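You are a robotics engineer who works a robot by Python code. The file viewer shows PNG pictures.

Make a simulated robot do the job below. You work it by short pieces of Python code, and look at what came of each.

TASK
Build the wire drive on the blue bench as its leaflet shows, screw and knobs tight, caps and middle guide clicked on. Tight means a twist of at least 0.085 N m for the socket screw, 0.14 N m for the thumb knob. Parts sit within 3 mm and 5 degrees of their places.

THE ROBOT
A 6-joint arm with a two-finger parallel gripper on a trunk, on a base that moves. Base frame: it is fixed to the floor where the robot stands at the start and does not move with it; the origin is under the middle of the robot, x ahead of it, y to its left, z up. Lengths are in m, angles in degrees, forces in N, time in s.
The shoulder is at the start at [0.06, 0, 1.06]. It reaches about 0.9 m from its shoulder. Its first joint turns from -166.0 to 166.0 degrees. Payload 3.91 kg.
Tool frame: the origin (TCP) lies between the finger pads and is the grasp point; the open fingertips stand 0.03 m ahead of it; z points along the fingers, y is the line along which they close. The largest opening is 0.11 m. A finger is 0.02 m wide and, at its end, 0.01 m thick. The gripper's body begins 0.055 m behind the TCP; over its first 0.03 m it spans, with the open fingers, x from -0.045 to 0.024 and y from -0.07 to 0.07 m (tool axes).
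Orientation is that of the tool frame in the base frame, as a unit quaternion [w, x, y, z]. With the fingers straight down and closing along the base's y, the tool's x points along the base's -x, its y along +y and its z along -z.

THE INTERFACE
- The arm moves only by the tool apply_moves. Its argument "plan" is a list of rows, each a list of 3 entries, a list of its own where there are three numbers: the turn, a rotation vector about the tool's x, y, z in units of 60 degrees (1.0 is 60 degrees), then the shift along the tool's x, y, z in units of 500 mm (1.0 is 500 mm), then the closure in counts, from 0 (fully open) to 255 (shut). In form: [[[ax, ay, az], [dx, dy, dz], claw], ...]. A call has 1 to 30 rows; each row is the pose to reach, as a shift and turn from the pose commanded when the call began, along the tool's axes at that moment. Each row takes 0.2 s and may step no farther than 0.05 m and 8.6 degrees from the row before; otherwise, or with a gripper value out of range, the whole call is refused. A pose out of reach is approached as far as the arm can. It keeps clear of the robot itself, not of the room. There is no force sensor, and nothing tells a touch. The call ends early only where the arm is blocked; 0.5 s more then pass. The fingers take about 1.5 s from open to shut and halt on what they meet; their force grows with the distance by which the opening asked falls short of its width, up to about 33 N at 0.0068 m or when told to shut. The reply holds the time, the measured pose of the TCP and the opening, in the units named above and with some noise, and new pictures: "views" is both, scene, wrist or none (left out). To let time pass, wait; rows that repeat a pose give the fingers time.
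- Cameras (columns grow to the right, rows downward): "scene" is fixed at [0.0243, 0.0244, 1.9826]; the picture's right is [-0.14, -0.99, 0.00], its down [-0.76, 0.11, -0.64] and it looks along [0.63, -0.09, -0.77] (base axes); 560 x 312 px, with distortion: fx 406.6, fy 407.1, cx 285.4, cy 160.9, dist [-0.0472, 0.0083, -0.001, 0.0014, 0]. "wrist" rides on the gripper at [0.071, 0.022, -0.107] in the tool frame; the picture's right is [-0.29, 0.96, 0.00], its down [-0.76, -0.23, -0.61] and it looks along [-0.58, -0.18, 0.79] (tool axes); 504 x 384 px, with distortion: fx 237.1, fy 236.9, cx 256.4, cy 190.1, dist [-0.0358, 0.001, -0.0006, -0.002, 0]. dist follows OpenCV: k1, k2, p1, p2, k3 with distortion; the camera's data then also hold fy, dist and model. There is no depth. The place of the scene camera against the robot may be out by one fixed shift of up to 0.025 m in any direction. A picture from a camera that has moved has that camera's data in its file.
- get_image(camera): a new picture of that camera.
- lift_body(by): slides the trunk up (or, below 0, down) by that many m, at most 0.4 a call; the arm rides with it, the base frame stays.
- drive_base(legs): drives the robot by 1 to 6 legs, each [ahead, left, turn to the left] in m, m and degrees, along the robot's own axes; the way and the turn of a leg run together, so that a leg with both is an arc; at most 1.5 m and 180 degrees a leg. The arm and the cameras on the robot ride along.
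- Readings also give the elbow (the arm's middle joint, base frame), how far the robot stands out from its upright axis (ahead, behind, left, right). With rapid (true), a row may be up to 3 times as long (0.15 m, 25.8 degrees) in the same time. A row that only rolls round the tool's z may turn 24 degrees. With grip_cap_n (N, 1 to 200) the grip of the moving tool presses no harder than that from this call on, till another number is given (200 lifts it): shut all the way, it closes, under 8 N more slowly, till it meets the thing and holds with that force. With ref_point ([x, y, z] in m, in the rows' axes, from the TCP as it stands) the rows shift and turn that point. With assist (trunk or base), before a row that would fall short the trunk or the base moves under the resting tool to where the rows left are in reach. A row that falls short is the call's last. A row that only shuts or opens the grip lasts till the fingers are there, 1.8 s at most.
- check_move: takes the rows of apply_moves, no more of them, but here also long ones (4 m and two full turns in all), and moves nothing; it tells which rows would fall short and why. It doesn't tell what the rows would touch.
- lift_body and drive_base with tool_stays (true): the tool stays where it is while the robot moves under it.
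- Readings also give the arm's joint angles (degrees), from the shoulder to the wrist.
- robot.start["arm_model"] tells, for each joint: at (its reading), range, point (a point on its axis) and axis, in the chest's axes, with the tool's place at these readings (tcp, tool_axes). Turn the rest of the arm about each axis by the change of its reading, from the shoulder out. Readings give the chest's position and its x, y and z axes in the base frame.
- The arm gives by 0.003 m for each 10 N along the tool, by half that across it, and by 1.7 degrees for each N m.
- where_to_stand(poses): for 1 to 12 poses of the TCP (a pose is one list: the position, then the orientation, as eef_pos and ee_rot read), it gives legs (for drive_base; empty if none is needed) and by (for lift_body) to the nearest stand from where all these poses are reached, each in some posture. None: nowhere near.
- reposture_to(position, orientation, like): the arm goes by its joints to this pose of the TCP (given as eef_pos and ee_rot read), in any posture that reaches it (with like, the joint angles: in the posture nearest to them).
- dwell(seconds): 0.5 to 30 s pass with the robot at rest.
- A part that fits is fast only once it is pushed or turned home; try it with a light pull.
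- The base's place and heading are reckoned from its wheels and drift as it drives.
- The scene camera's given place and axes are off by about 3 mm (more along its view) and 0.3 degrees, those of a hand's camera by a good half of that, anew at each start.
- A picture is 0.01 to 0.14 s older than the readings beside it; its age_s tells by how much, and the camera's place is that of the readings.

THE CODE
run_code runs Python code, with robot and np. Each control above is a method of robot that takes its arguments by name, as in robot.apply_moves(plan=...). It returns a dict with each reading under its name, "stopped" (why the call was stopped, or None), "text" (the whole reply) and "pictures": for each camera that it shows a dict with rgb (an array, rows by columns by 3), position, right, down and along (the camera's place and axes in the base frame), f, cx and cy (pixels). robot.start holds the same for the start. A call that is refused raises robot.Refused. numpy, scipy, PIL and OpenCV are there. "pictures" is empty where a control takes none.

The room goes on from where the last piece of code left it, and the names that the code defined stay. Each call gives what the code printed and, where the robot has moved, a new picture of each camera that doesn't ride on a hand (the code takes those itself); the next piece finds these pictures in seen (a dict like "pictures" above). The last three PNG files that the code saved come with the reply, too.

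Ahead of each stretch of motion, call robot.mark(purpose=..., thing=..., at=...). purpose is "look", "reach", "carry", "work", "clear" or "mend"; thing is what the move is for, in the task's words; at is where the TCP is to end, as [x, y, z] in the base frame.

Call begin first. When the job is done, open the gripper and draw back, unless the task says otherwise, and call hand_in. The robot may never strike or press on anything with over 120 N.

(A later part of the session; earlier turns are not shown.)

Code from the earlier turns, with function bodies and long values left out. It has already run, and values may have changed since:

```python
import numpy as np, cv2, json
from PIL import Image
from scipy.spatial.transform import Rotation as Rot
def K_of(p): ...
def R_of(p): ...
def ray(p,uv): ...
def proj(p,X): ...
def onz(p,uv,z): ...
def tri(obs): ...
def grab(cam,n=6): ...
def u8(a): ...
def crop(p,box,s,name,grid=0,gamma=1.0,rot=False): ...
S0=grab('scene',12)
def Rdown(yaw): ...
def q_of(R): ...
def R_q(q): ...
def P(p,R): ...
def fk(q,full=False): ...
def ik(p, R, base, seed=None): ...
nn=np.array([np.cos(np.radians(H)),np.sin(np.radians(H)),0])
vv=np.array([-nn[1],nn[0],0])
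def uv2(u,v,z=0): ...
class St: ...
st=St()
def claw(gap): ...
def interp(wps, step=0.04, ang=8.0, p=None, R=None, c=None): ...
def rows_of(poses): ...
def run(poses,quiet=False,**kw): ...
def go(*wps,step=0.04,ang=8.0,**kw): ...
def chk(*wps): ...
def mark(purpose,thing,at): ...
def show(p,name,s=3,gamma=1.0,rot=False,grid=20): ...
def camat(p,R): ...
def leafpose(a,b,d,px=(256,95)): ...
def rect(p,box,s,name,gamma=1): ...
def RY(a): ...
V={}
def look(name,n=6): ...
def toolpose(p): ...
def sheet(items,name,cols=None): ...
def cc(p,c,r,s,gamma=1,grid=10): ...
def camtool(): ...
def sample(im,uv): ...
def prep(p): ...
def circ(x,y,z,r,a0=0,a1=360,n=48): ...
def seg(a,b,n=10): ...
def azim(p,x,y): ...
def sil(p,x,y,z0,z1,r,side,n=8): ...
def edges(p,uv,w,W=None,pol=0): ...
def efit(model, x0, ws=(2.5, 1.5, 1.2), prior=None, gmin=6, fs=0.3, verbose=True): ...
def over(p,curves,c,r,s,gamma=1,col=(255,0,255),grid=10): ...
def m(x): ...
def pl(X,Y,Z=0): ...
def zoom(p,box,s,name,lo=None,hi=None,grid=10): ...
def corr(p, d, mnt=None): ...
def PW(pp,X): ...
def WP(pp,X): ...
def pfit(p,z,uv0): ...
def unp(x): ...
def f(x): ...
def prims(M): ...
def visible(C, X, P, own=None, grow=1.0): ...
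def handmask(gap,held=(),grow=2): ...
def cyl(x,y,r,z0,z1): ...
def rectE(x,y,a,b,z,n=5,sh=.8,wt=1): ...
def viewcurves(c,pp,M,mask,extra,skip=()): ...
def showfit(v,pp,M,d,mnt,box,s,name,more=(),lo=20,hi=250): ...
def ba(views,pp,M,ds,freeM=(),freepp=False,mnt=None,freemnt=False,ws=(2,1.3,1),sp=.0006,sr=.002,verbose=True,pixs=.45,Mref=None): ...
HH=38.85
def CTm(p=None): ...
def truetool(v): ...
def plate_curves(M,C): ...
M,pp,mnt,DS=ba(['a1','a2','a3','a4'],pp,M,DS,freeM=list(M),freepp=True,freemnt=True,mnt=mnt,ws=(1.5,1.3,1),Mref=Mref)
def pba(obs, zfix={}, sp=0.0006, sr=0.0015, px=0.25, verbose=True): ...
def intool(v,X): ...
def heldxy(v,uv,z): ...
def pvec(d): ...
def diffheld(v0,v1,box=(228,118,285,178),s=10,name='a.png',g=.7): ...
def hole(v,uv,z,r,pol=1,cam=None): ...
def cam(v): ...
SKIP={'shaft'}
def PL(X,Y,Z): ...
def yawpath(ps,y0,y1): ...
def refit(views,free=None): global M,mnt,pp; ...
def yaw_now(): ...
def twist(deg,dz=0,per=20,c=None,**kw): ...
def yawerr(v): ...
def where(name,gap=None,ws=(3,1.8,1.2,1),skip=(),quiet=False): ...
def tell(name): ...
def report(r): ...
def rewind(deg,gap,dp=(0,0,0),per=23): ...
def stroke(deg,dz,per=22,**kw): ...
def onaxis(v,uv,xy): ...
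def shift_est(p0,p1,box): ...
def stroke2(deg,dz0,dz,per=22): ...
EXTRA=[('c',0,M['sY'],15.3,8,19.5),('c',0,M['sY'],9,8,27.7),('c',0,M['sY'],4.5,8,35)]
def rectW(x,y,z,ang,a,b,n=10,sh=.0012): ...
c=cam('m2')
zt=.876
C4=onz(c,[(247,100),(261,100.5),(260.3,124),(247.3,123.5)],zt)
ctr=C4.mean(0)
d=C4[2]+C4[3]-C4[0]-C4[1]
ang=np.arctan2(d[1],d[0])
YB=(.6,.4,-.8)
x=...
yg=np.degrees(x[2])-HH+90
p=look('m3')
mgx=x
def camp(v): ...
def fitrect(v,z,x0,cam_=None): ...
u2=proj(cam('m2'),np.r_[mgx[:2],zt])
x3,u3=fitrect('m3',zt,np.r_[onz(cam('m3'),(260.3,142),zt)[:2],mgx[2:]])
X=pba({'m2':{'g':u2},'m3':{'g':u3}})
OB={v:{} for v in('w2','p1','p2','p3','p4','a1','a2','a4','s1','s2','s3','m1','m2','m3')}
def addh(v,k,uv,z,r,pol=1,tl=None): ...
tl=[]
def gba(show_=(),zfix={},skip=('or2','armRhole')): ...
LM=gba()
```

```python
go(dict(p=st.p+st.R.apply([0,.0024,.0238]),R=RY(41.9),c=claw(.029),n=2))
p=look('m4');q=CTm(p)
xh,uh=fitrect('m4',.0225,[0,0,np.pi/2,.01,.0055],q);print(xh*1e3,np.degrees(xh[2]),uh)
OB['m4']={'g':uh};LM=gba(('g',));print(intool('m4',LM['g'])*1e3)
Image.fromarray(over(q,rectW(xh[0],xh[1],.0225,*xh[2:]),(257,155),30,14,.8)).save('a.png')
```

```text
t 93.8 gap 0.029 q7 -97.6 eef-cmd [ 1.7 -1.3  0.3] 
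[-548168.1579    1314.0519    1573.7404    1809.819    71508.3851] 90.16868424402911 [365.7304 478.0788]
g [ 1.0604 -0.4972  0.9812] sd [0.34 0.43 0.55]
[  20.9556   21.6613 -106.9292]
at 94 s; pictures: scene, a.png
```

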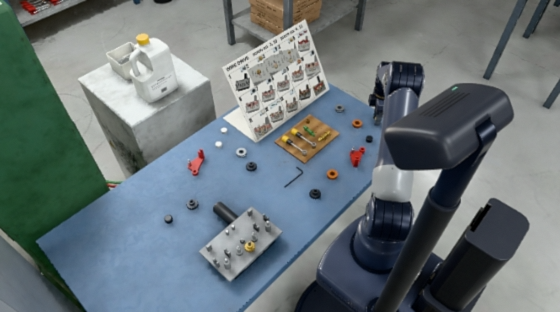

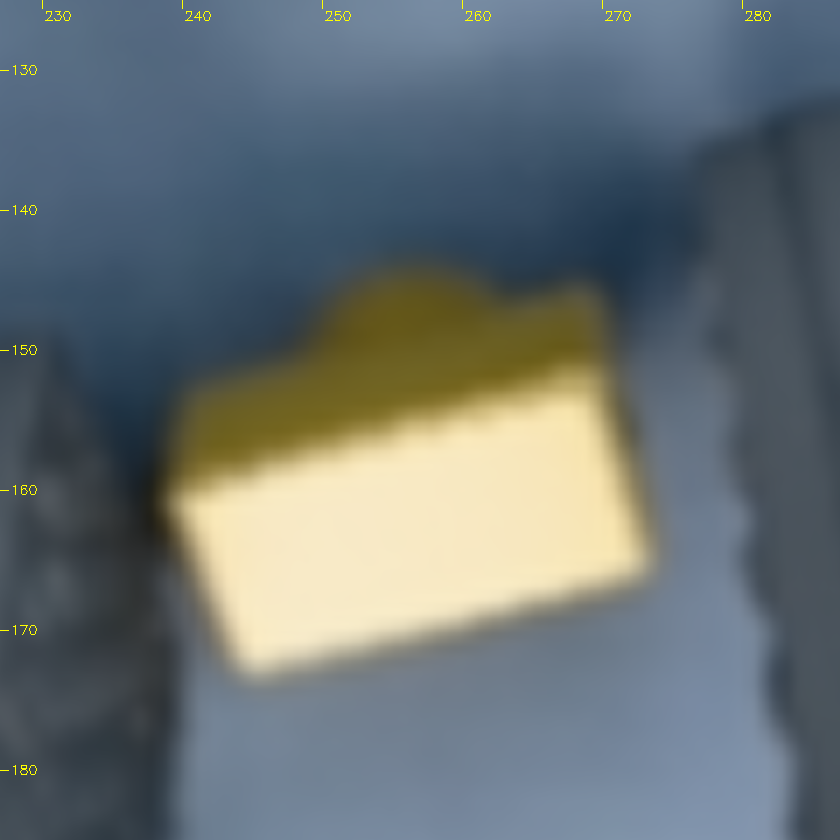

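```python
c0=onz(q,(256.5,162.8),.0225)
xh,uh=fitrect('m4',.0225,[c0[0],c0[1],np.pi/2,.0099,.0054],q);print(xh*1e3,np.degrees(xh[2]),uh)
OB['m4']={'g':uh};DS['m4']=np.zeros(6);DS['m3']=np.zeros(6);DS['m2']=np.zeros(6)
LM=gba(('g',));zg=intool('m4',LM['g']);print(zg*1e3)
assert abs(xh[1])<.0012
go(dict(c=255),grip_cap_n=200)
p=look('m5');q=CTm(p)
Image.fromarray(over(q,rectW(xh[0],xh[1],.0225,*xh[2:]),(257,155),30,14,.8)).save('a.png')
```

```text
[  -1.7345   -0.5539 1565.9674   10.0412    5.5238] 89.723323091961 [256.475  162.6903]
g [ 1.0906 -0.4794  0.873 ] sd [0.52 0.54 1.37]
[-0.8803 -0.306  21.0103]
  t 94.3 gap 0.0191 q7 -97.1 eef-cmd [ 1.5 -1.1  0.6]
at 94 s; pictures: scene, a.png
```

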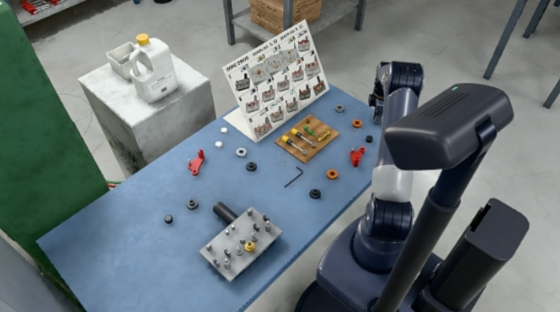

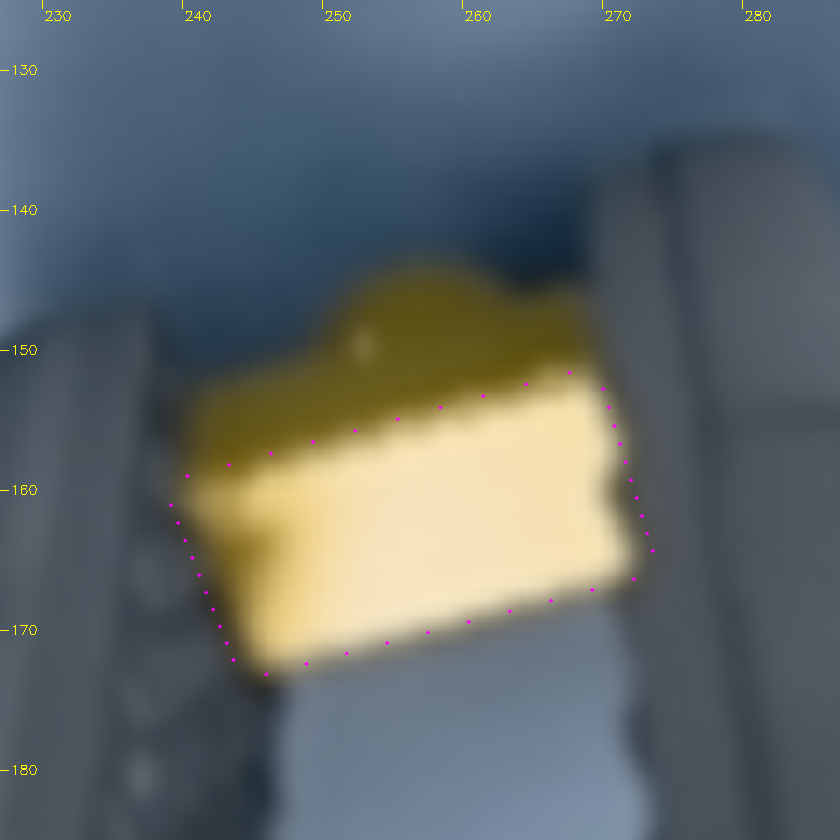

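```python
tz=truetool('m4')[0][2];zbt=tz-.8592;print('bench in tool',zbt)
q=CTm(V['m4'])
xa=efit(lambda x:[(q,circ(x[0],x[1],zbt,x[2],-35,65,20),dict(W=YB))],[-.0008,-.0003,.0054],ws=(2,1.2),prior=lambda x:(x[2]-.0054)/.001*.3);print(xa*1e3)
xg=-.0007
top=onz(CTm(),uh,.0207)+[0,.00045,0];print(top)
HELD=dict(top=top,h=zbt-.0207,mask=[cyl(-.0018,.0008,.0115,.02,.03),cyl(-.0018,.0008,.006,.02,.036)])
E0=np.array([1.2,.4,1.5])
def hover(X,Y,Zb,yaw,E=None):
    # commanded TCP that puts the held part's bottom at plate (X,Y,Zb)
    E=E0 if E is None else E
    return PL(X-E[0],Y-E[1],Zb-E[2])-RY(yaw).apply(HELD['top']+[0,0,HELD['h']])
tg=hover(0,M['mY'],36,0)
mark('carry','middle guide',hover(0,M['mY'],13,0))
ps=[st.p+[-.01,.01,.05],st.p+[-.12,.12,.11],PL(95,-5,112),PL(15,-5,98),tg]
go(*yawpath(ps,41.9,0),step=.045)
b=where('m6');showfit('m6',pp,M,DS['m6'],mnt,(100,0,440,240),4.5,'a.png');
```

```text
bench in tool 0.034797613051201326
rms 0.069 n 21
[-0.9767  0.106   5.7187]
[-0.0007  0.0002  0.0207]
  t 99.4 gap 0.019 q7 40.8 eef-cmd [ 0.2 -0.5 -1.1] 
m6 tool [ 1.26 -5.5  69.87] true-cmd [2.25 0.56 0.57] tilt [-0.12  0.23] yawerr 0.14 d [ 0.2 -1.7  0.6] HELD [ 0.98 -4.65 35.07]
at 99 s; pictures: scene, a.png
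```

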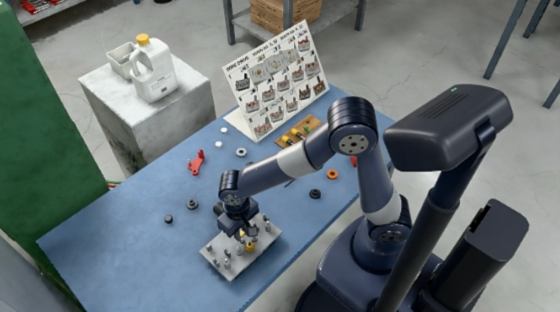

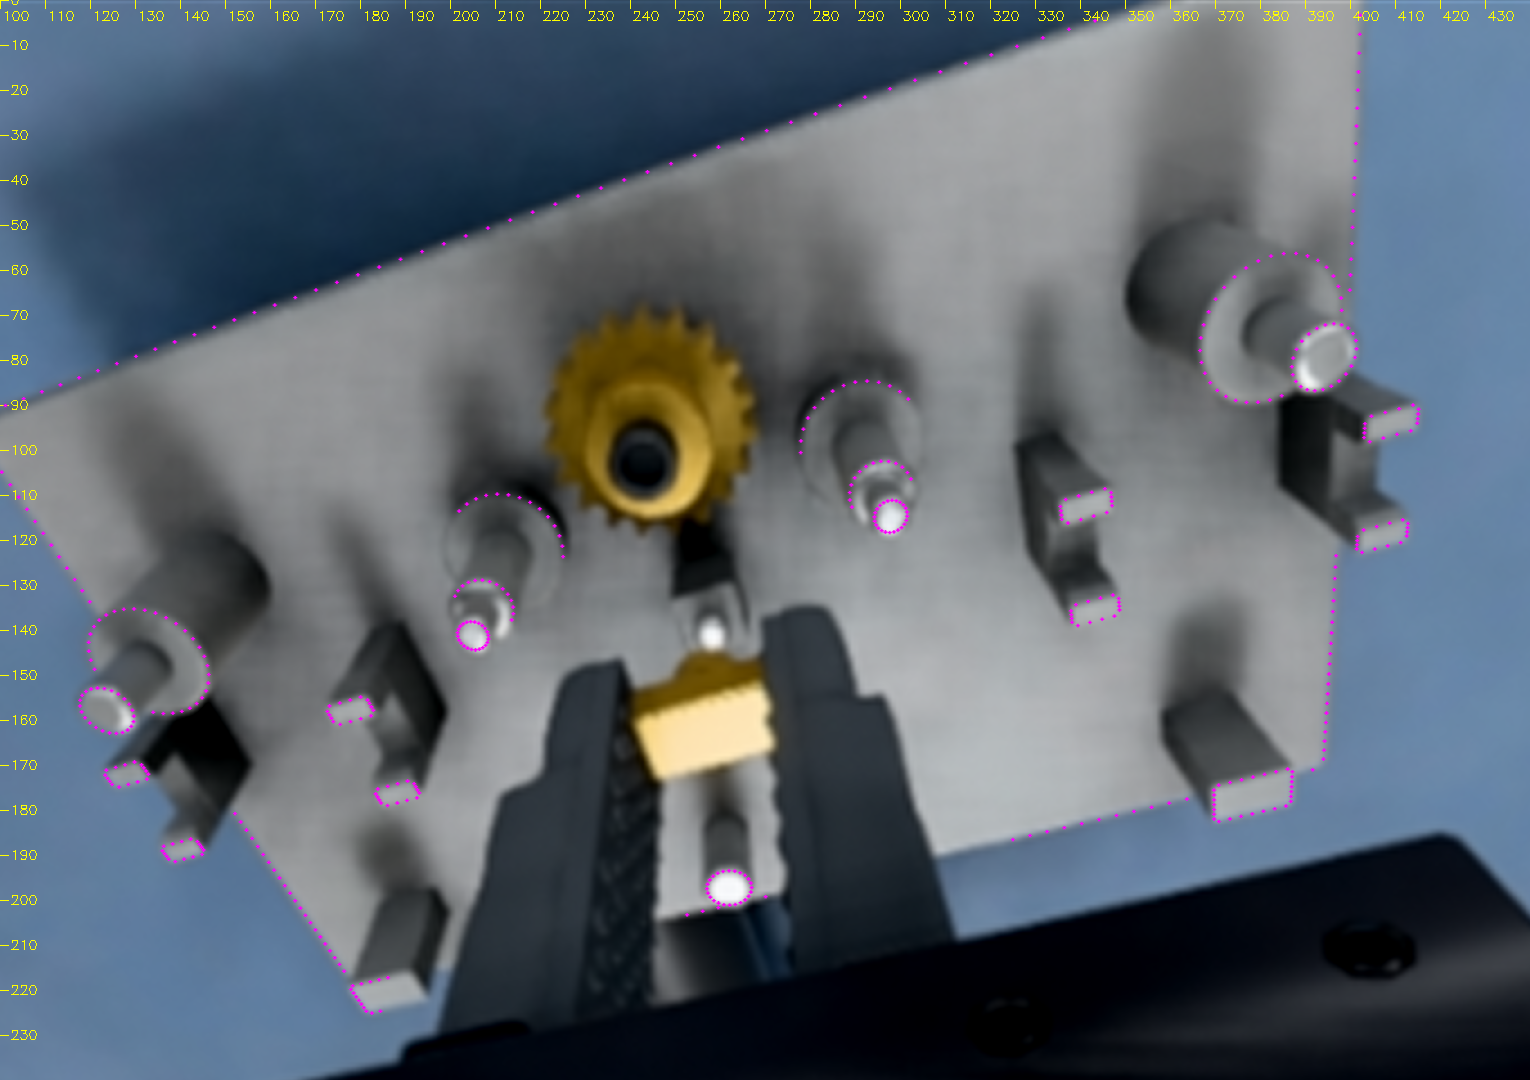

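```python
print(WP(pp,onz(cam('m6'),(258.2,141.3),pp[2]+.0201)))
X,res=tri([(cam('m6'),(249.6,133.2)),(cam('s7'),(265.8,96.3))]);print('block corner',WP(pp,X),res)
X,res=tri([(cam('m6'),(262.6,129.5)),(cam('s7'),(251.6,96.0))]);print('block corner',WP(pp,X),res)
T=np.array([0,M['mY']])
go(dict(p=st.p+pvec(np.r_[T,22.5]-b)+pvec([.3,0,-.4]),n=2))
b=where('m7')
```

```text
[ 0.02   -4.7217 20.1   ]
block corner [  5.1187 -10.498   15.4039] [array([-0.5,  0.1]), array([-0.5, -0.1])]
block corner [ -4.8649 -10.7378  15.9285] [array([-0.3,  0.1]), array([-0.3, -0.1])]
  t 100.3 gap 0.019 q7 41.0 eef-cmd [-0.2 -1.3 -0.1] 
m7 tool [ 0.96 -6.92 56.7 ] true-cmd [ 2.64 -0.56  0.37] tilt [-0.07  0.35] yawerr 0.09 d [-0.8 -0.4  0. ] HELD [ 0.71 -6.   21.91]
at 100 s; pictures: scene
```

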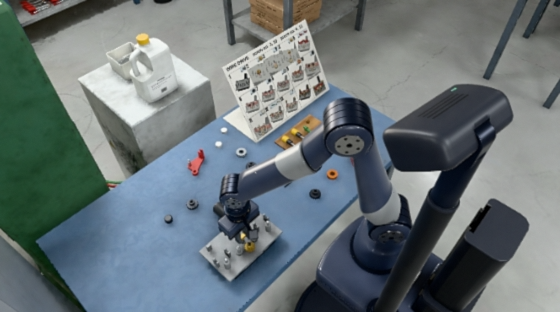

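```python
def servo(name,T,b,tol=.4,nmax=3,gain=.85,z=None):
    for i in range(nmax):
        e=np.array(T[:2])-b[:2]
        if np.linalg.norm(e)<tol: break
        dz=0 if z is None else (z-b[2])*.7
        go(dict(p=st.p+pvec(np.r_[e*gain,dz])),quiet=True);b=where('%s_%d'%(name,i))
    return b
b=servo('m8',[0,-4.8],b)
```

```text
m8_0 tool [ 0.43 -5.38 57.08] true-cmd [ 2.72 -0.04  0.75] tilt [-0.06  0.26] yawerr 0.12 d [-0.4 -0.9  0.1] HELD [ 0.19 -4.51 22.28]
at 101 s; pictures: scene
```

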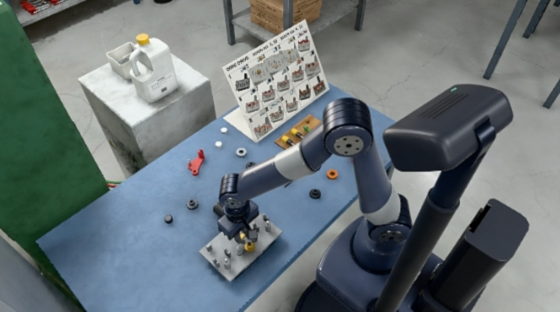

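```python
mark('work','middle guide',hover(0,M['mY'],15,0))
go(dict(p=st.p+pvec([-.1,-.15,-5]),n=2));b=where('m9')
sheet([cc(V[k],(256,155),28,12,.7) for k in('m8_0','m9')],'a.png')
```

```text
t 101.5 gap 0.019 q7 41.1 eef-cmd [ 0.7 -1.5 -0.3] 
m9 tool [ 0.13 -5.67 52.71] true-cmd [ 2.52 -0.18  1.38] tilt [0.   0.16] yawerr 0.09 d [-0.9 -1.   0.5] HELD [-0.07 -4.86 17.91]
at 102 s; pictures: scene, a.png
```

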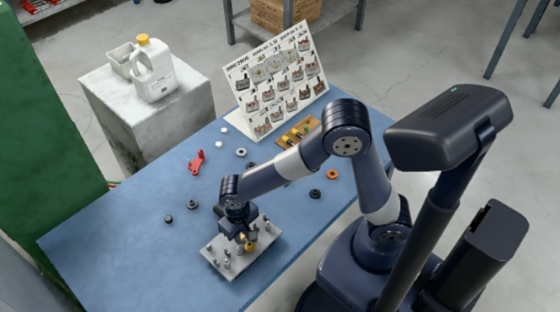

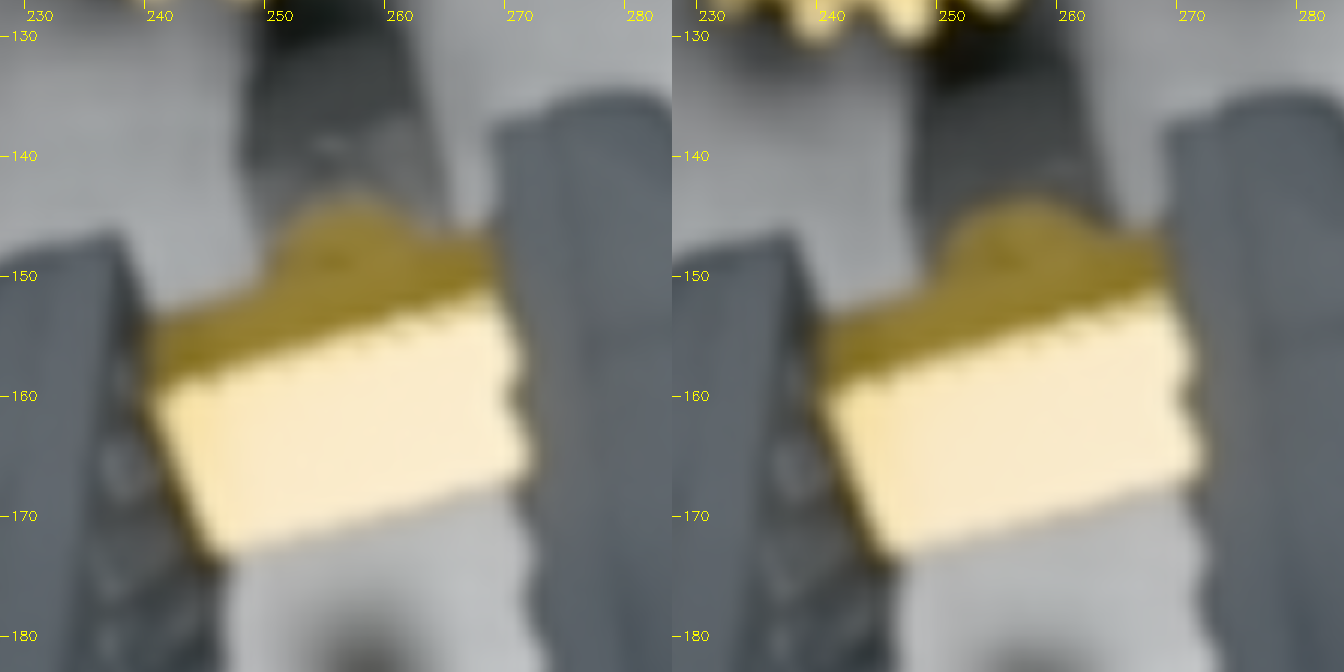

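```python
def slip(v0,v1,box=(246,147,268,174)):
    s,c=shift_est(V[v0],V[v1],box);print('   part shift in hand px',np.round(s,2),'cost',round(c,3));return s
go(dict(p=st.p+pvec([0,0,-6]),n=3));b=where('m10');slip('m8_0','m10')
go(dict(p=st.p+pvec([0,0,-4]),n=2));b=where('m11');slip('m8_0','m11')
sheet([cc(V[k],(256,155),28,12,.7) for k in('m10','m11')],'a.png')
```

```text
t 102.4 gap 0.019 q7 40.8 eef-cmd [ 2.9 -0.7  3.4] 
m10 tool [ 0.55 -5.54 49.85] true-cmd [ 2.93 -0.05  4.53] tilt [ 0.02 -0.03] yawerr 0.10 d [-0.4 -0.9 -0.7] HELD [ 0.35 -4.85 15.05]
   part shift in hand px [-0.47  0.07] cost 0.006
  t 102.9 gap 0.019 q7 40.8 eef-cmd [ 2.9 -0.7  7.4] 
m11 tool [ 0.56 -5.53 49.85] true-cmd [ 2.94 -0.04  8.53] tilt [ 0.02 -0.07] yawerr 0.09 d [-0.3 -0.8 -0.7] HELD [ 0.36 -4.87 15.06]
   part shift in hand px [-0.49  0.08] cost 0.007
at 103 s; pictures: scene, a.png
```

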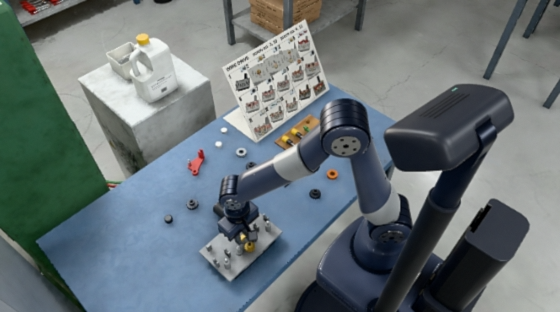

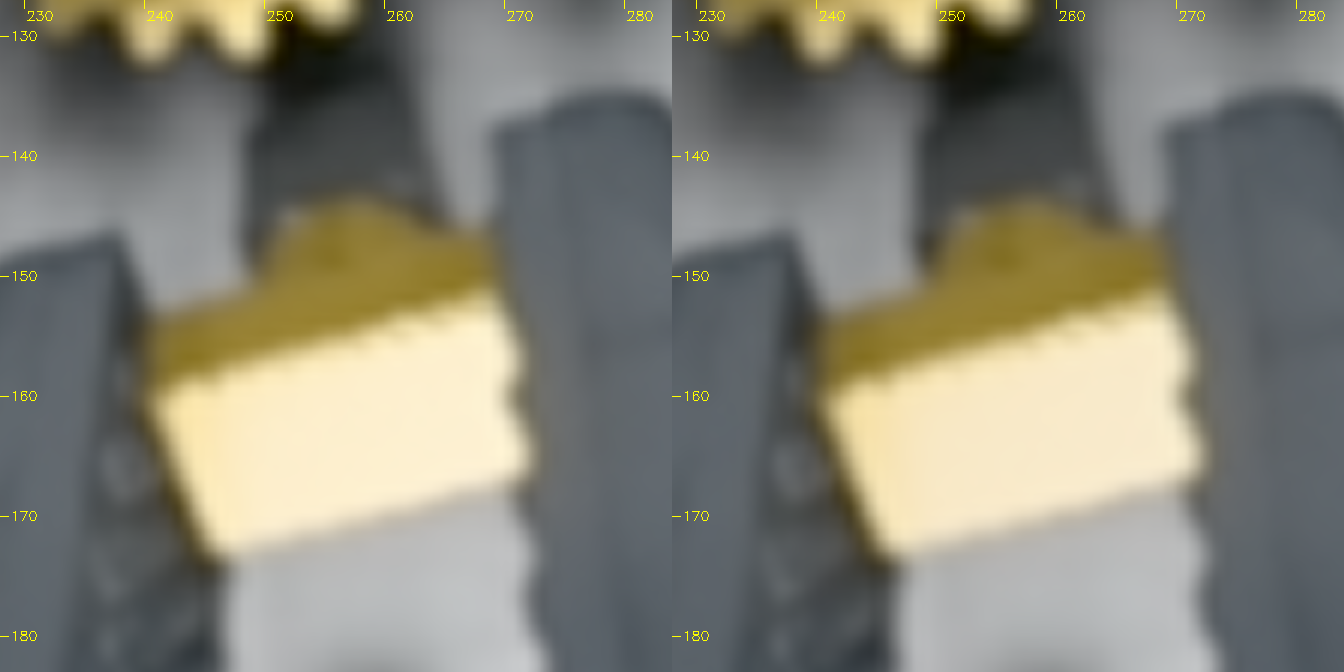

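```python
go(dict(p=st.p+pvec([0,0,9.3]),n=3));b=where('m12');slip('m11','m12')
```

```text
t 103.7 gap 0.019 q7 40.8 eef-cmd [ 2.9 -0.7 -1.9] 
m12 tool [ 0.52 -5.49 49.86] true-cmd [ 2.9  -0.01 -0.77] tilt [ 0.1  -0.13] yawerr 0.10 d [-0.3 -0.8 -0.6] HELD [ 0.38 -4.86 15.06]
   part shift in hand px [-0.01 -0.  ] cost 0.0
at 104 s; pictures: scene
```

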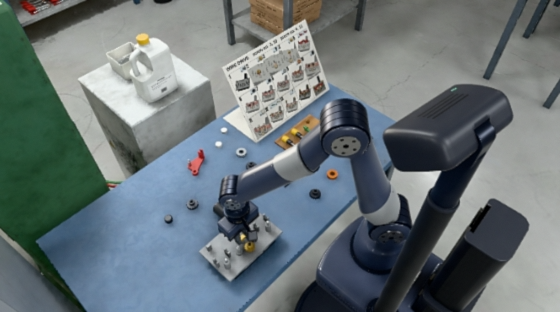

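```python
mark('clear','middle guide',st.p+[0,0,.045])
go(dict(p=st.p+pvec([0,0,-.8]),c=claw(.026),n=2),dict(p=st.p+[0,0,.05]))
HELD=None;EXTRA+=[('b',0,M['mY'],10,5.5,15,29.2)];SKIP|={'mid'}
where('m13')
x,u=fitrect('m13',pp[2]+.0292,np.r_[PL(0,M['mY'],0)[:2],pp[3]-np.pi/2,.01,.0055]);print('guide',WP(pp,np.r_[x[:2],pp[2]+.0292]),np.degrees(x[2]-pp[3])+90)
aL,res=tri([(cam('p1'),(110,240)),(cam('p2'),(40.5,284)),(S0,(188.2,160))][:2]);print('axle L top',aL,res,'pivot',LM['armhole'])
off=np.array([-.008,.006,0])
print('scene L',onz(S0,(188.2,160),.898)+off,onz(S0,(194.3,170.8),.873)+off,onz(S0,(200.3,151.5),.90)+off)
print('scene R',onz(S0,(352.3,148.3),.898)+off,onz(S0,(362,148.7),.873)+off,onz(S0,(356.5,156),.90)+off)
aR=onz(cam('m3'),(497,219),.898);pR=onz(cam('m3'),OB['m3']['armRhole'],.873);print('m3 R',aR,pR)
for a,p_ in((aL,LM['armhole']),(aR,pR)):
    d=WP(pp,p_)-WP(pp,a);print(np.hypot(*d[:2]),'dir',np.degrees(np.arctan2(d[1],d[0])))
print(np.hypot(*(aL[:2]-[.545,-.318])))
for z in(.903,.94,.96): print(z,ik(np.r_[aL[:2],z],RY(0),(0.4982,-0.356,39.46,1.061)),chk(dict(p=np.r_[aL[:2],z],R=RY(0))))
Image.fromarray(cc(V['m13'],(255,130),60,7)).save('a.png')
```

```text
t 105.2 gap 0.0257 q7 40.9 eef-cmd [ 1.  -0.4 -0.8] 
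m13 tool [  0.09  -5.48 100.61] true-cmd [ 2.48  0.01 -0.02] tilt [ 0.03 -0.07] yawerr 0.11 d [-0.7 -0.1 -0. ]
guide [ 0.0438 -4.8663 29.2   ] 0.5663248979596176
axle L top [0.9654 0.2361 0.8947] [array([-0.1, -0.1]), array([0.1, 0.1])] pivot [0.9305 0.2186 0.873 ]
scene L [0.9646 0.2394 0.898 ] [0.9337 0.2224 0.873 ] [0.9966 0.1968 0.9   ]
scene R [ 0.9376 -0.341   0.898 ] [ 0.952  -0.3842  0.873 ] [ 0.8987 -0.3461  0.9   ]
m3 R [ 0.9429 -0.3487  0.898 ] [ 0.9484 -0.383   0.873 ]
38.99382328615096 dir -102.22858277678353
34.736116828044636 dir -29.813246038833555
0.6955176418092675
0.903 (array([-13.3,  84.3,   0. ,   3.8,  -0. ,  91.9,  14. ]), 0.0) every row is in reach
0.94 (array([-13.3,  82.2,   0. ,   2. ,  -0. ,  95.3,  14. ]), 0.0098) every row is in reach
0.96 (array([-13.3,  80.5,   0. ,   2. ,  -0. ,  96.4,  14. ]), 0.0217) would fall short: row 1 (row 1: joint 3 at its end (1 is at the shoulder); short by 0.005 m and 0.0 degrees; the last pose is in reach with the trunk moved by 0.05 m; with assist the robot looks for a place from which the rows are in reach)
at 105 s; pictures: scene, a.png
```

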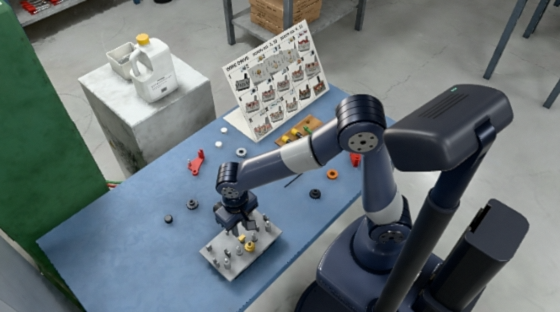

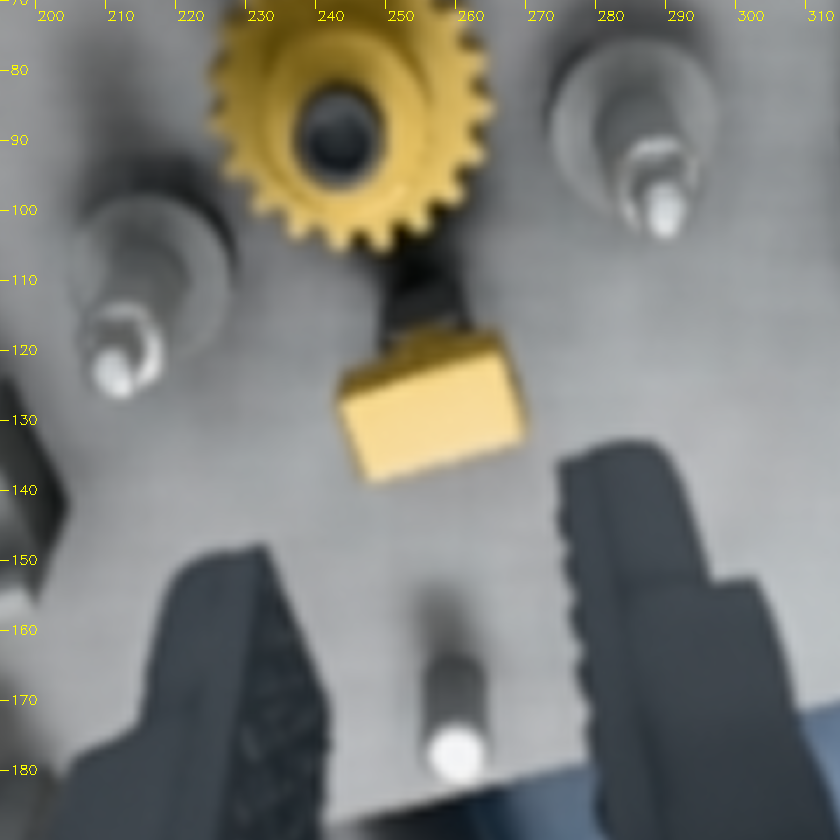

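```python
S2=grab('scene',8);crop(S2,(285,195,385,312),9,'a.png',10,.7)
n2=np.array([np.cos(np.radians(39.2)),np.sin(np.radians(39.2)),0]);v2=np.array([-n2[1],n2[0],0])
for z in(.75,.8,.83,.86,.89):
    e=(onz(S2,[(318,262),(325,246),(338,233),(355,221)],z)+off)@n2
    w=onz(cam('w2'),[(395,5),(401,62),(420,105)],z)@n2
    print(z,'scene',np.round(e,3),'wrist',np.round(w,3))
print('edge',onz(cam('w2'),[(355,10),(378,78),(395,130)],.859)@n2,onz(cam('a1'),[(351,10),(355,100),(359,190)],.859)@n2,(onz(S2,[(345,207),(243,310)],.859)+off)@n2,'chest',np.array([.4982,-.356,0])@n2)
```

```text
0.75 scene [0.359 0.379 0.378 0.364] wrist [0.302 0.318 0.306]
0.8 scene [0.346 0.365 0.364 0.35 ] wrist [0.322 0.337 0.326]
0.83 scene [0.338 0.357 0.356 0.342] wrist [0.335 0.348 0.338]
0.86 scene [0.33  0.348 0.347 0.334] wrist [0.347 0.359 0.35 ]
0.89 scene [0.322 0.34  0.339 0.326] wrist [0.359 0.371 0.362]
edge [0.3932 0.3951 0.3968] [0.3969 0.3992 0.4007] [0.3907 0.39  ] chest 0.16107491252373532
at 105 s; pictures: a.png
```

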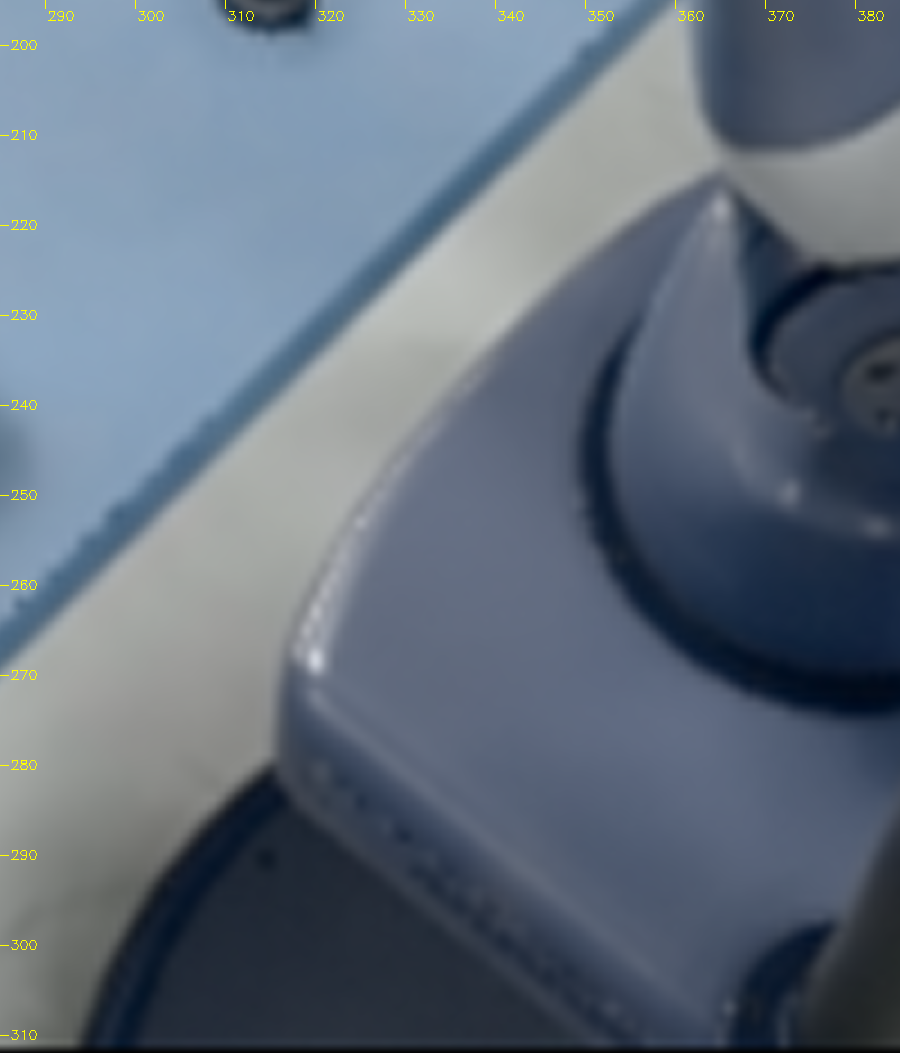

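```python
def RT(psi,tau): return RY(psi)*Rot.from_euler('y',-tau,degrees=True)
RL=RT(10,8);print(RL.apply([0,0,1]))
axL=np.array([.9654,.2361,.859])
def tcp_for(X,R,loc): return np.array(X)-R.apply(loc)
p1=tcp_for(axL+[0,0,.105]-.035*nn-.02*vv,RL,[0,0,.03]);p2=tcp_for(axL+[0,0,.047],RL,[0,0,.03])
print(chk(dict(p=p1,R=RL),dict(p=p2,R=RL)))
mark('reach','left pressure arm',tcp_for(axL+[0,0,.014],RL,[0,0,.03]))
go(dict(p=p1,R=RL,c=claw(.026)),step=.045);show(look('l1'),'a.png',2.5)
go(dict(p=p2,R=RL));p=look('l2');crop(p,(160,30,400,200),6.5,'b.png',10,.8);
```

```text
[ 0.0916  0.1048 -0.9903]
every row is in reach
  t 107.9 gap 0.0257 q7 3.1 eef-cmd [1.  0.9 0.4] 
  t 108.9 gap 0.0257 q7 4.2 eef-cmd [0.3 1.6 0.3]
at 109 s; pictures: scene, a.png, b.png
```

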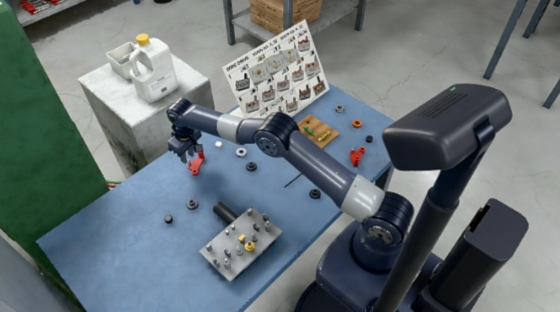

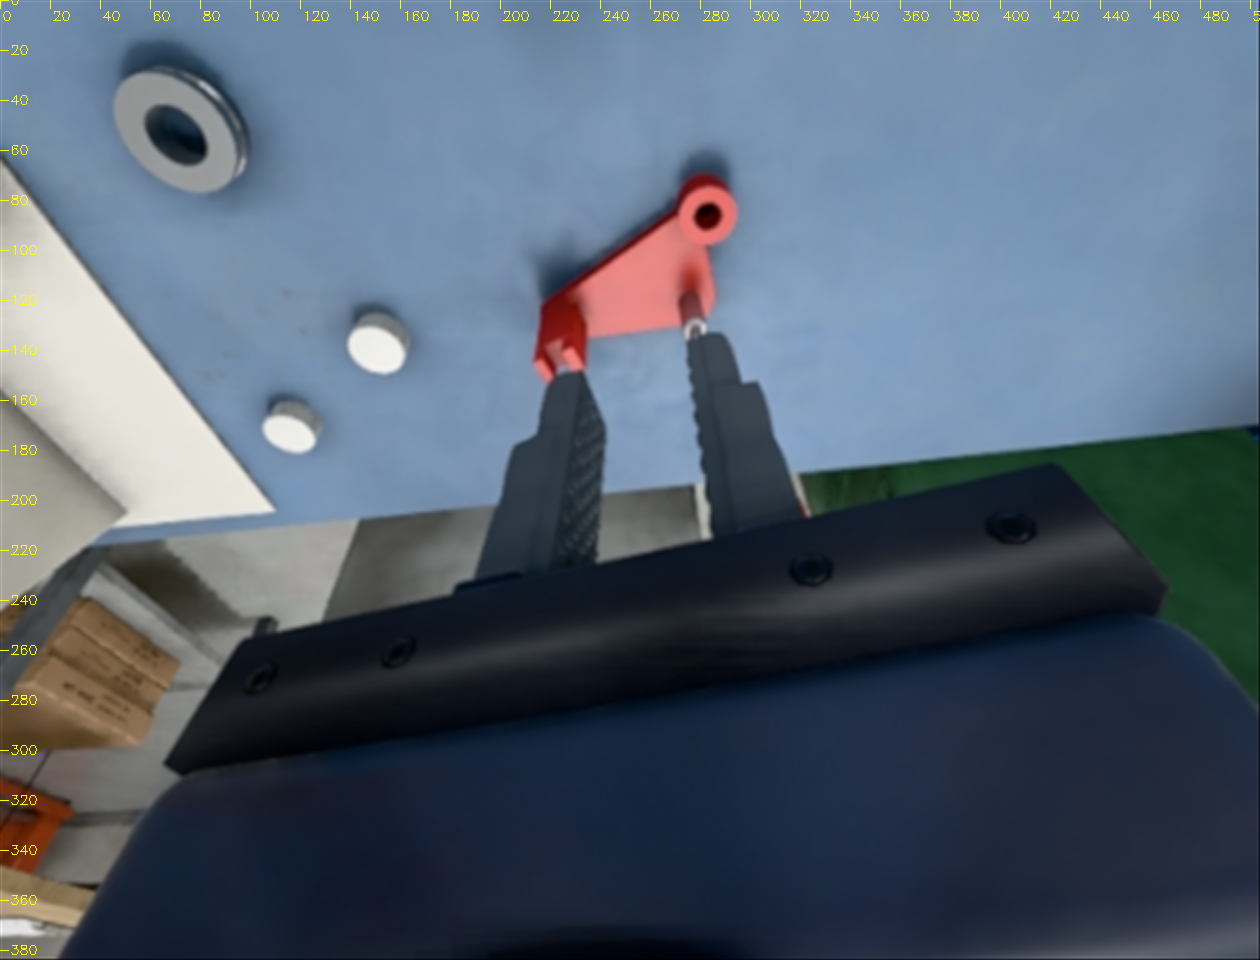

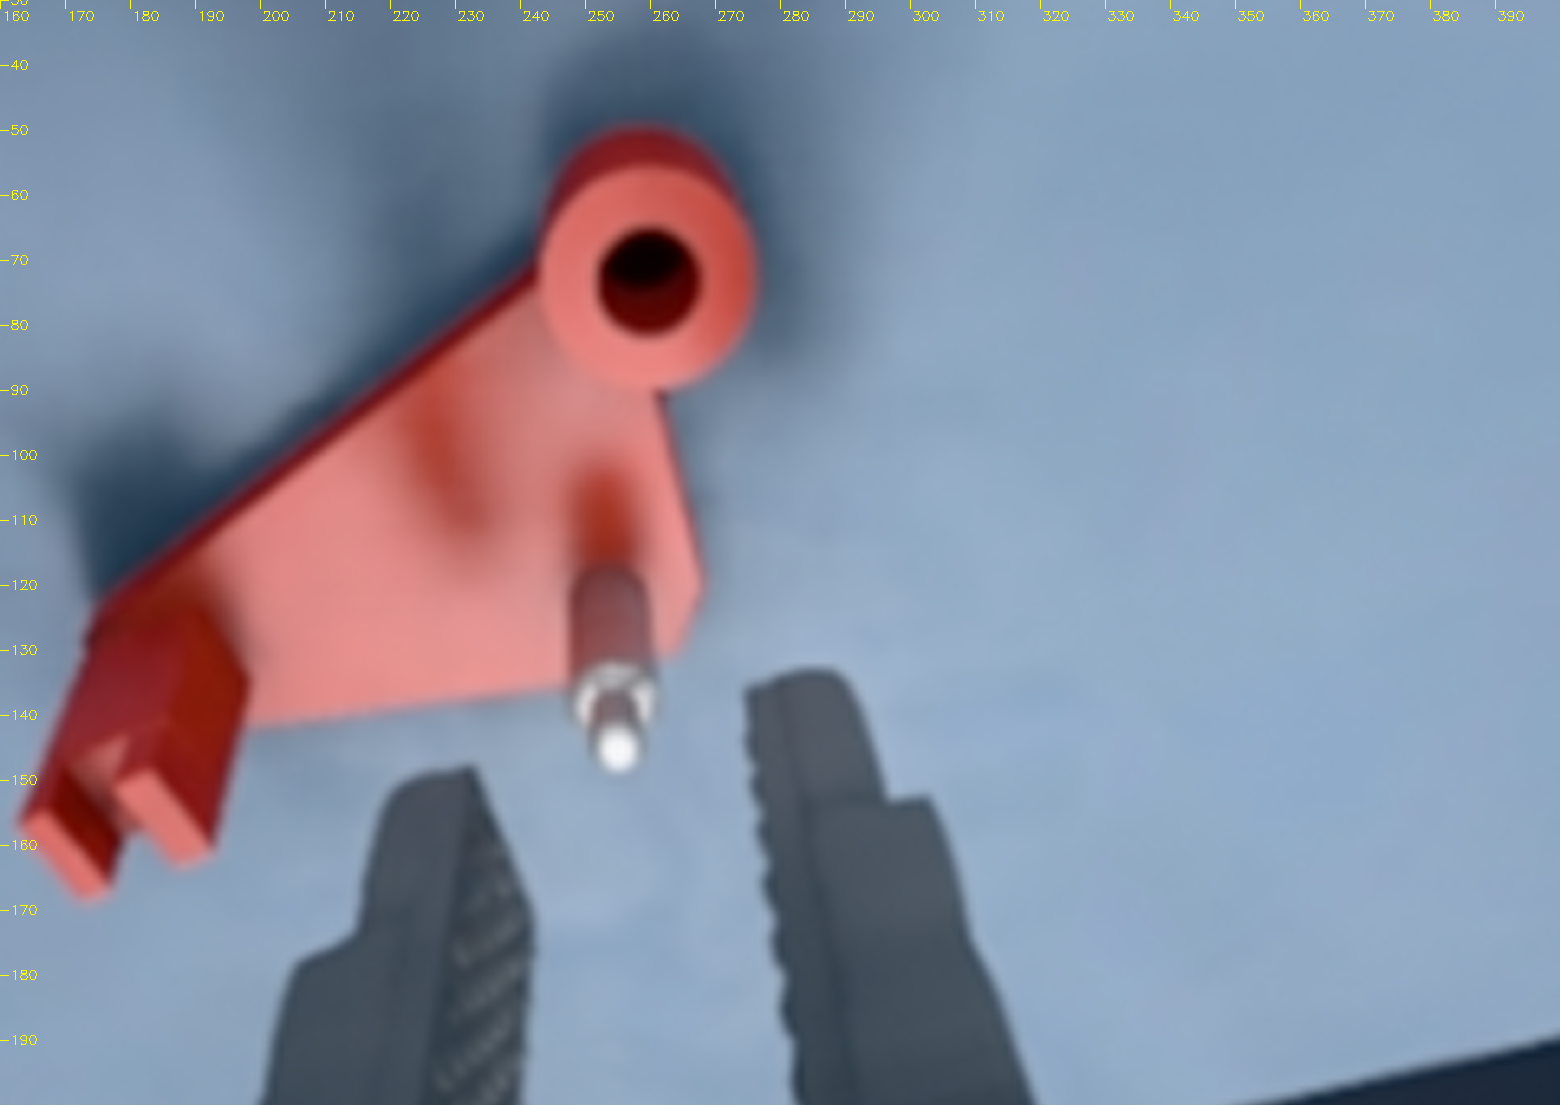

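```python
tl=[]
for a in [('l1','armhole',(283,86),.873,.0046),('l2','armhole',(260,73.3),.873,.0046),('l1','roll1',(70,53.5),.871,.009),('p1','roll1',(90.5,95.5),.871,.009),('l1','wcap2',(150.5,138.5),.869,.0105,-1),('p1','wcap2',(45,146),.869,.0105,-1),('l1','wcap1',(115.5,172.5),.869,.0105,-1)]:
    print(a[:2],addh(*a,tl=tl))
sheet(tl,'a.png',8)
sheet([zoom(V['p1'],(62,180,162,250),8,None,0,255),zoom(V['l1'],(200,110,300,180),8,None,0,255)],'b.png')
OB['l2'].update(axL=(255.1,145.2),fkI=(185.3,155.7),fkO=(170,161.6));OB['p1'].update(axL=(110,240));OB['p2'].update(axL=(40.5,284))
LM=gba(('armhole','axL','roll1','wcap2','chi'))
```

```text
('l1', 'armhole') (array([282.9625,  86.5182]), np.float64(0.0048897675826037705))
('l2', 'armhole') (array([259.7505,  73.5665]), np.float64(0.0050898235191041115))
('l1', 'roll1') (array([70.3421, 54.2205]), np.float64(0.009271331899123034))
('p1', 'roll1') (array([90.8134, 95.9567]), np.float64(0.008976526659518529))
('l1', 'wcap2') (array([150.4273, 140.1052]), np.float64(0.011699632044843627))
('p1', 'wcap2') (array([ 44.0822, 146.2811]), np.float64(0.011684877360952837))
('l1', 'wcap1') (array([115.5115, 173.6381]), np.float64(0.011764442688653766))
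armhole [0.9309 0.2193 0.8728] sd [0.4  0.59 0.74]
axL [0.9663 0.2371 0.8945] sd [0.57 0.75 0.78]
roll1 [1.0002 0.0528 0.8711] sd [0.56 0.42 0.86]
wcap2 [1.0516 0.1324 0.8701] sd [0.78 0.56 0.95]
chi 0.45 {'w2': [-0.2, -0.5, 0.3], 'p1': [1.1, 0.1, 0.2], 'p2': [0.6, 0.3, 0.1], 'p3': [0.1, 0.1, 0.0], 'p4': [-0.3, -0.0, 0.1], 'a1': [-0.5, -0.4, 0.1], 'a2': [0.5, 0.4, 0.4], 'a4': [-0.2, -0.2, -0.3], 's1': [0.3, -0.2, -0.2], 's2': [-0.3, -0.5, 0.6], 's3': [0.0, 1.3, -0.1], 'm1': [-0.0, -0.4, -0.1], 'm2': [-0.2, 0.2, -0.4], 'm3': [-0.4, -0.0, -0.0], 'm4': [0.1, -0.0, -0.0], 'l1': [-0.1, -0.0, 0.0], 'l2': [-0.5, -0.1, -0.5]}
at 109 s; pictures: a.png, b.png
```

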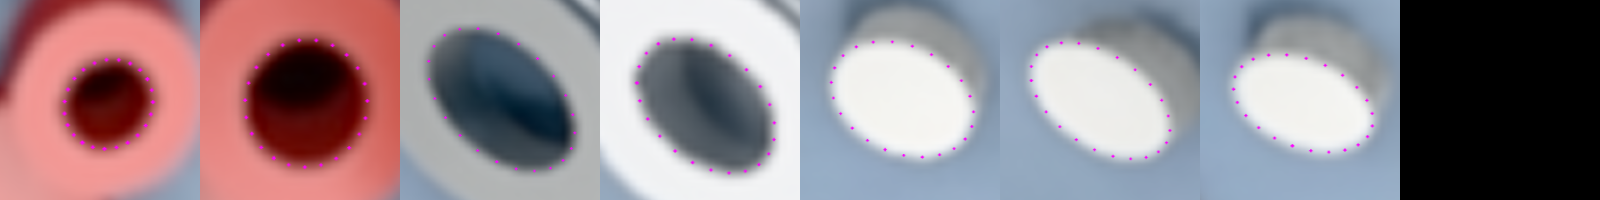

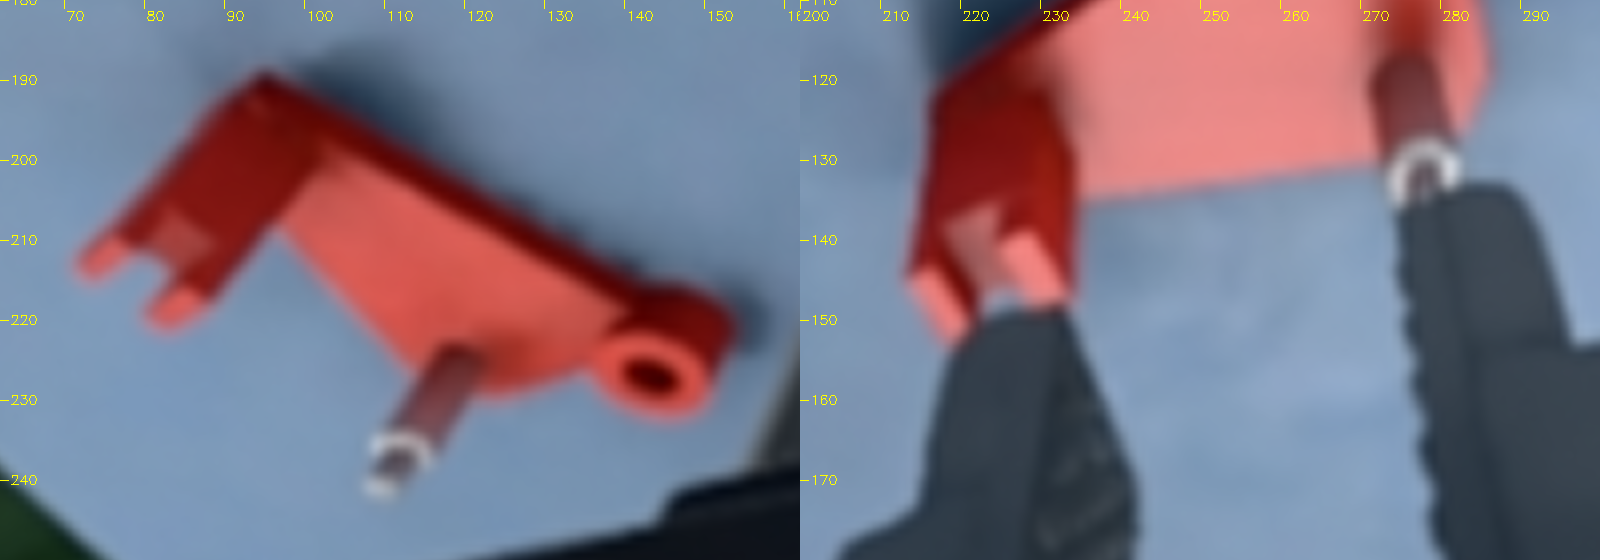

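```python
OB['p1'].update(axL=(109.6,240.8),fkI=(83.7,218.5),fkO=(74.8,212.2));OB['l1'].update(fkI=(229,143.7),fkO=(217.3,148.2))
LM=gba(('armhole','axL','fkI','fkO'))
ZB=.8592
def armlocal(P,A,Fi,Fo):
    ex=(Fi-Fo)[:2];ex/=np.linalg.norm(ex);ey=np.array([-ex[1],ex[0]])
    for n,X in(('axle',A),('fork',(Fi+Fo)/2)): print(n,np.array([(X-P)[:2]@ex,(X-P)[:2]@ey,X[2]-ZB])*1e3,np.linalg.norm((X-P)[:2]))
    print('prongs',np.linalg.norm(Fi-Fo),'boss',P[2]-ZB)
armlocal(LM['armhole'],LM['axL'],LM['fkI'],LM['fkO'])
G=np.array([0,.0002,.03])
t,Rt=truetool('l2');err=t-st.p;print('err',err*1e3)
tg=tcp_for(np.r_[LM['axL'][:2],ZB+.0135],RL,G)-err;print((tg-st.p)*1e3)
go(dict(p=tg+[0,0,.02],c=claw(.02)),dict(p=tg))
p=look('l3');crop(p,(140,40,330,220),6,'a.png',10,.8);
```

```text
armhole [0.9309 0.2194 0.8727] sd [0.39 0.58 0.72]
axL [0.9661 0.237  0.895 ] sd [0.54 0.71 0.76]
fkI [0.9947 0.1988 0.8999] sd [0.61 0.53 0.74]
fkO [1.0047 0.1915 0.9   ] sd [0.62 0.52 0.72]
axle [-18.1747 -34.9059  35.769 ] 0.03935400728013724
fork [-69.9074 -20.7808  40.7653] 0.07293066951425604
prongs 0.01236857605595263 boss 0.013459755120533656
err [ 0.4666  1.2268 -0.3534]
[  0.4191  -0.4823 -32.9466]
  t 109.8 gap 0.02 q7 4.2 eef-cmd [ 1.   0.  -0.7]
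at 110 s; pictures: scene, a.png
```

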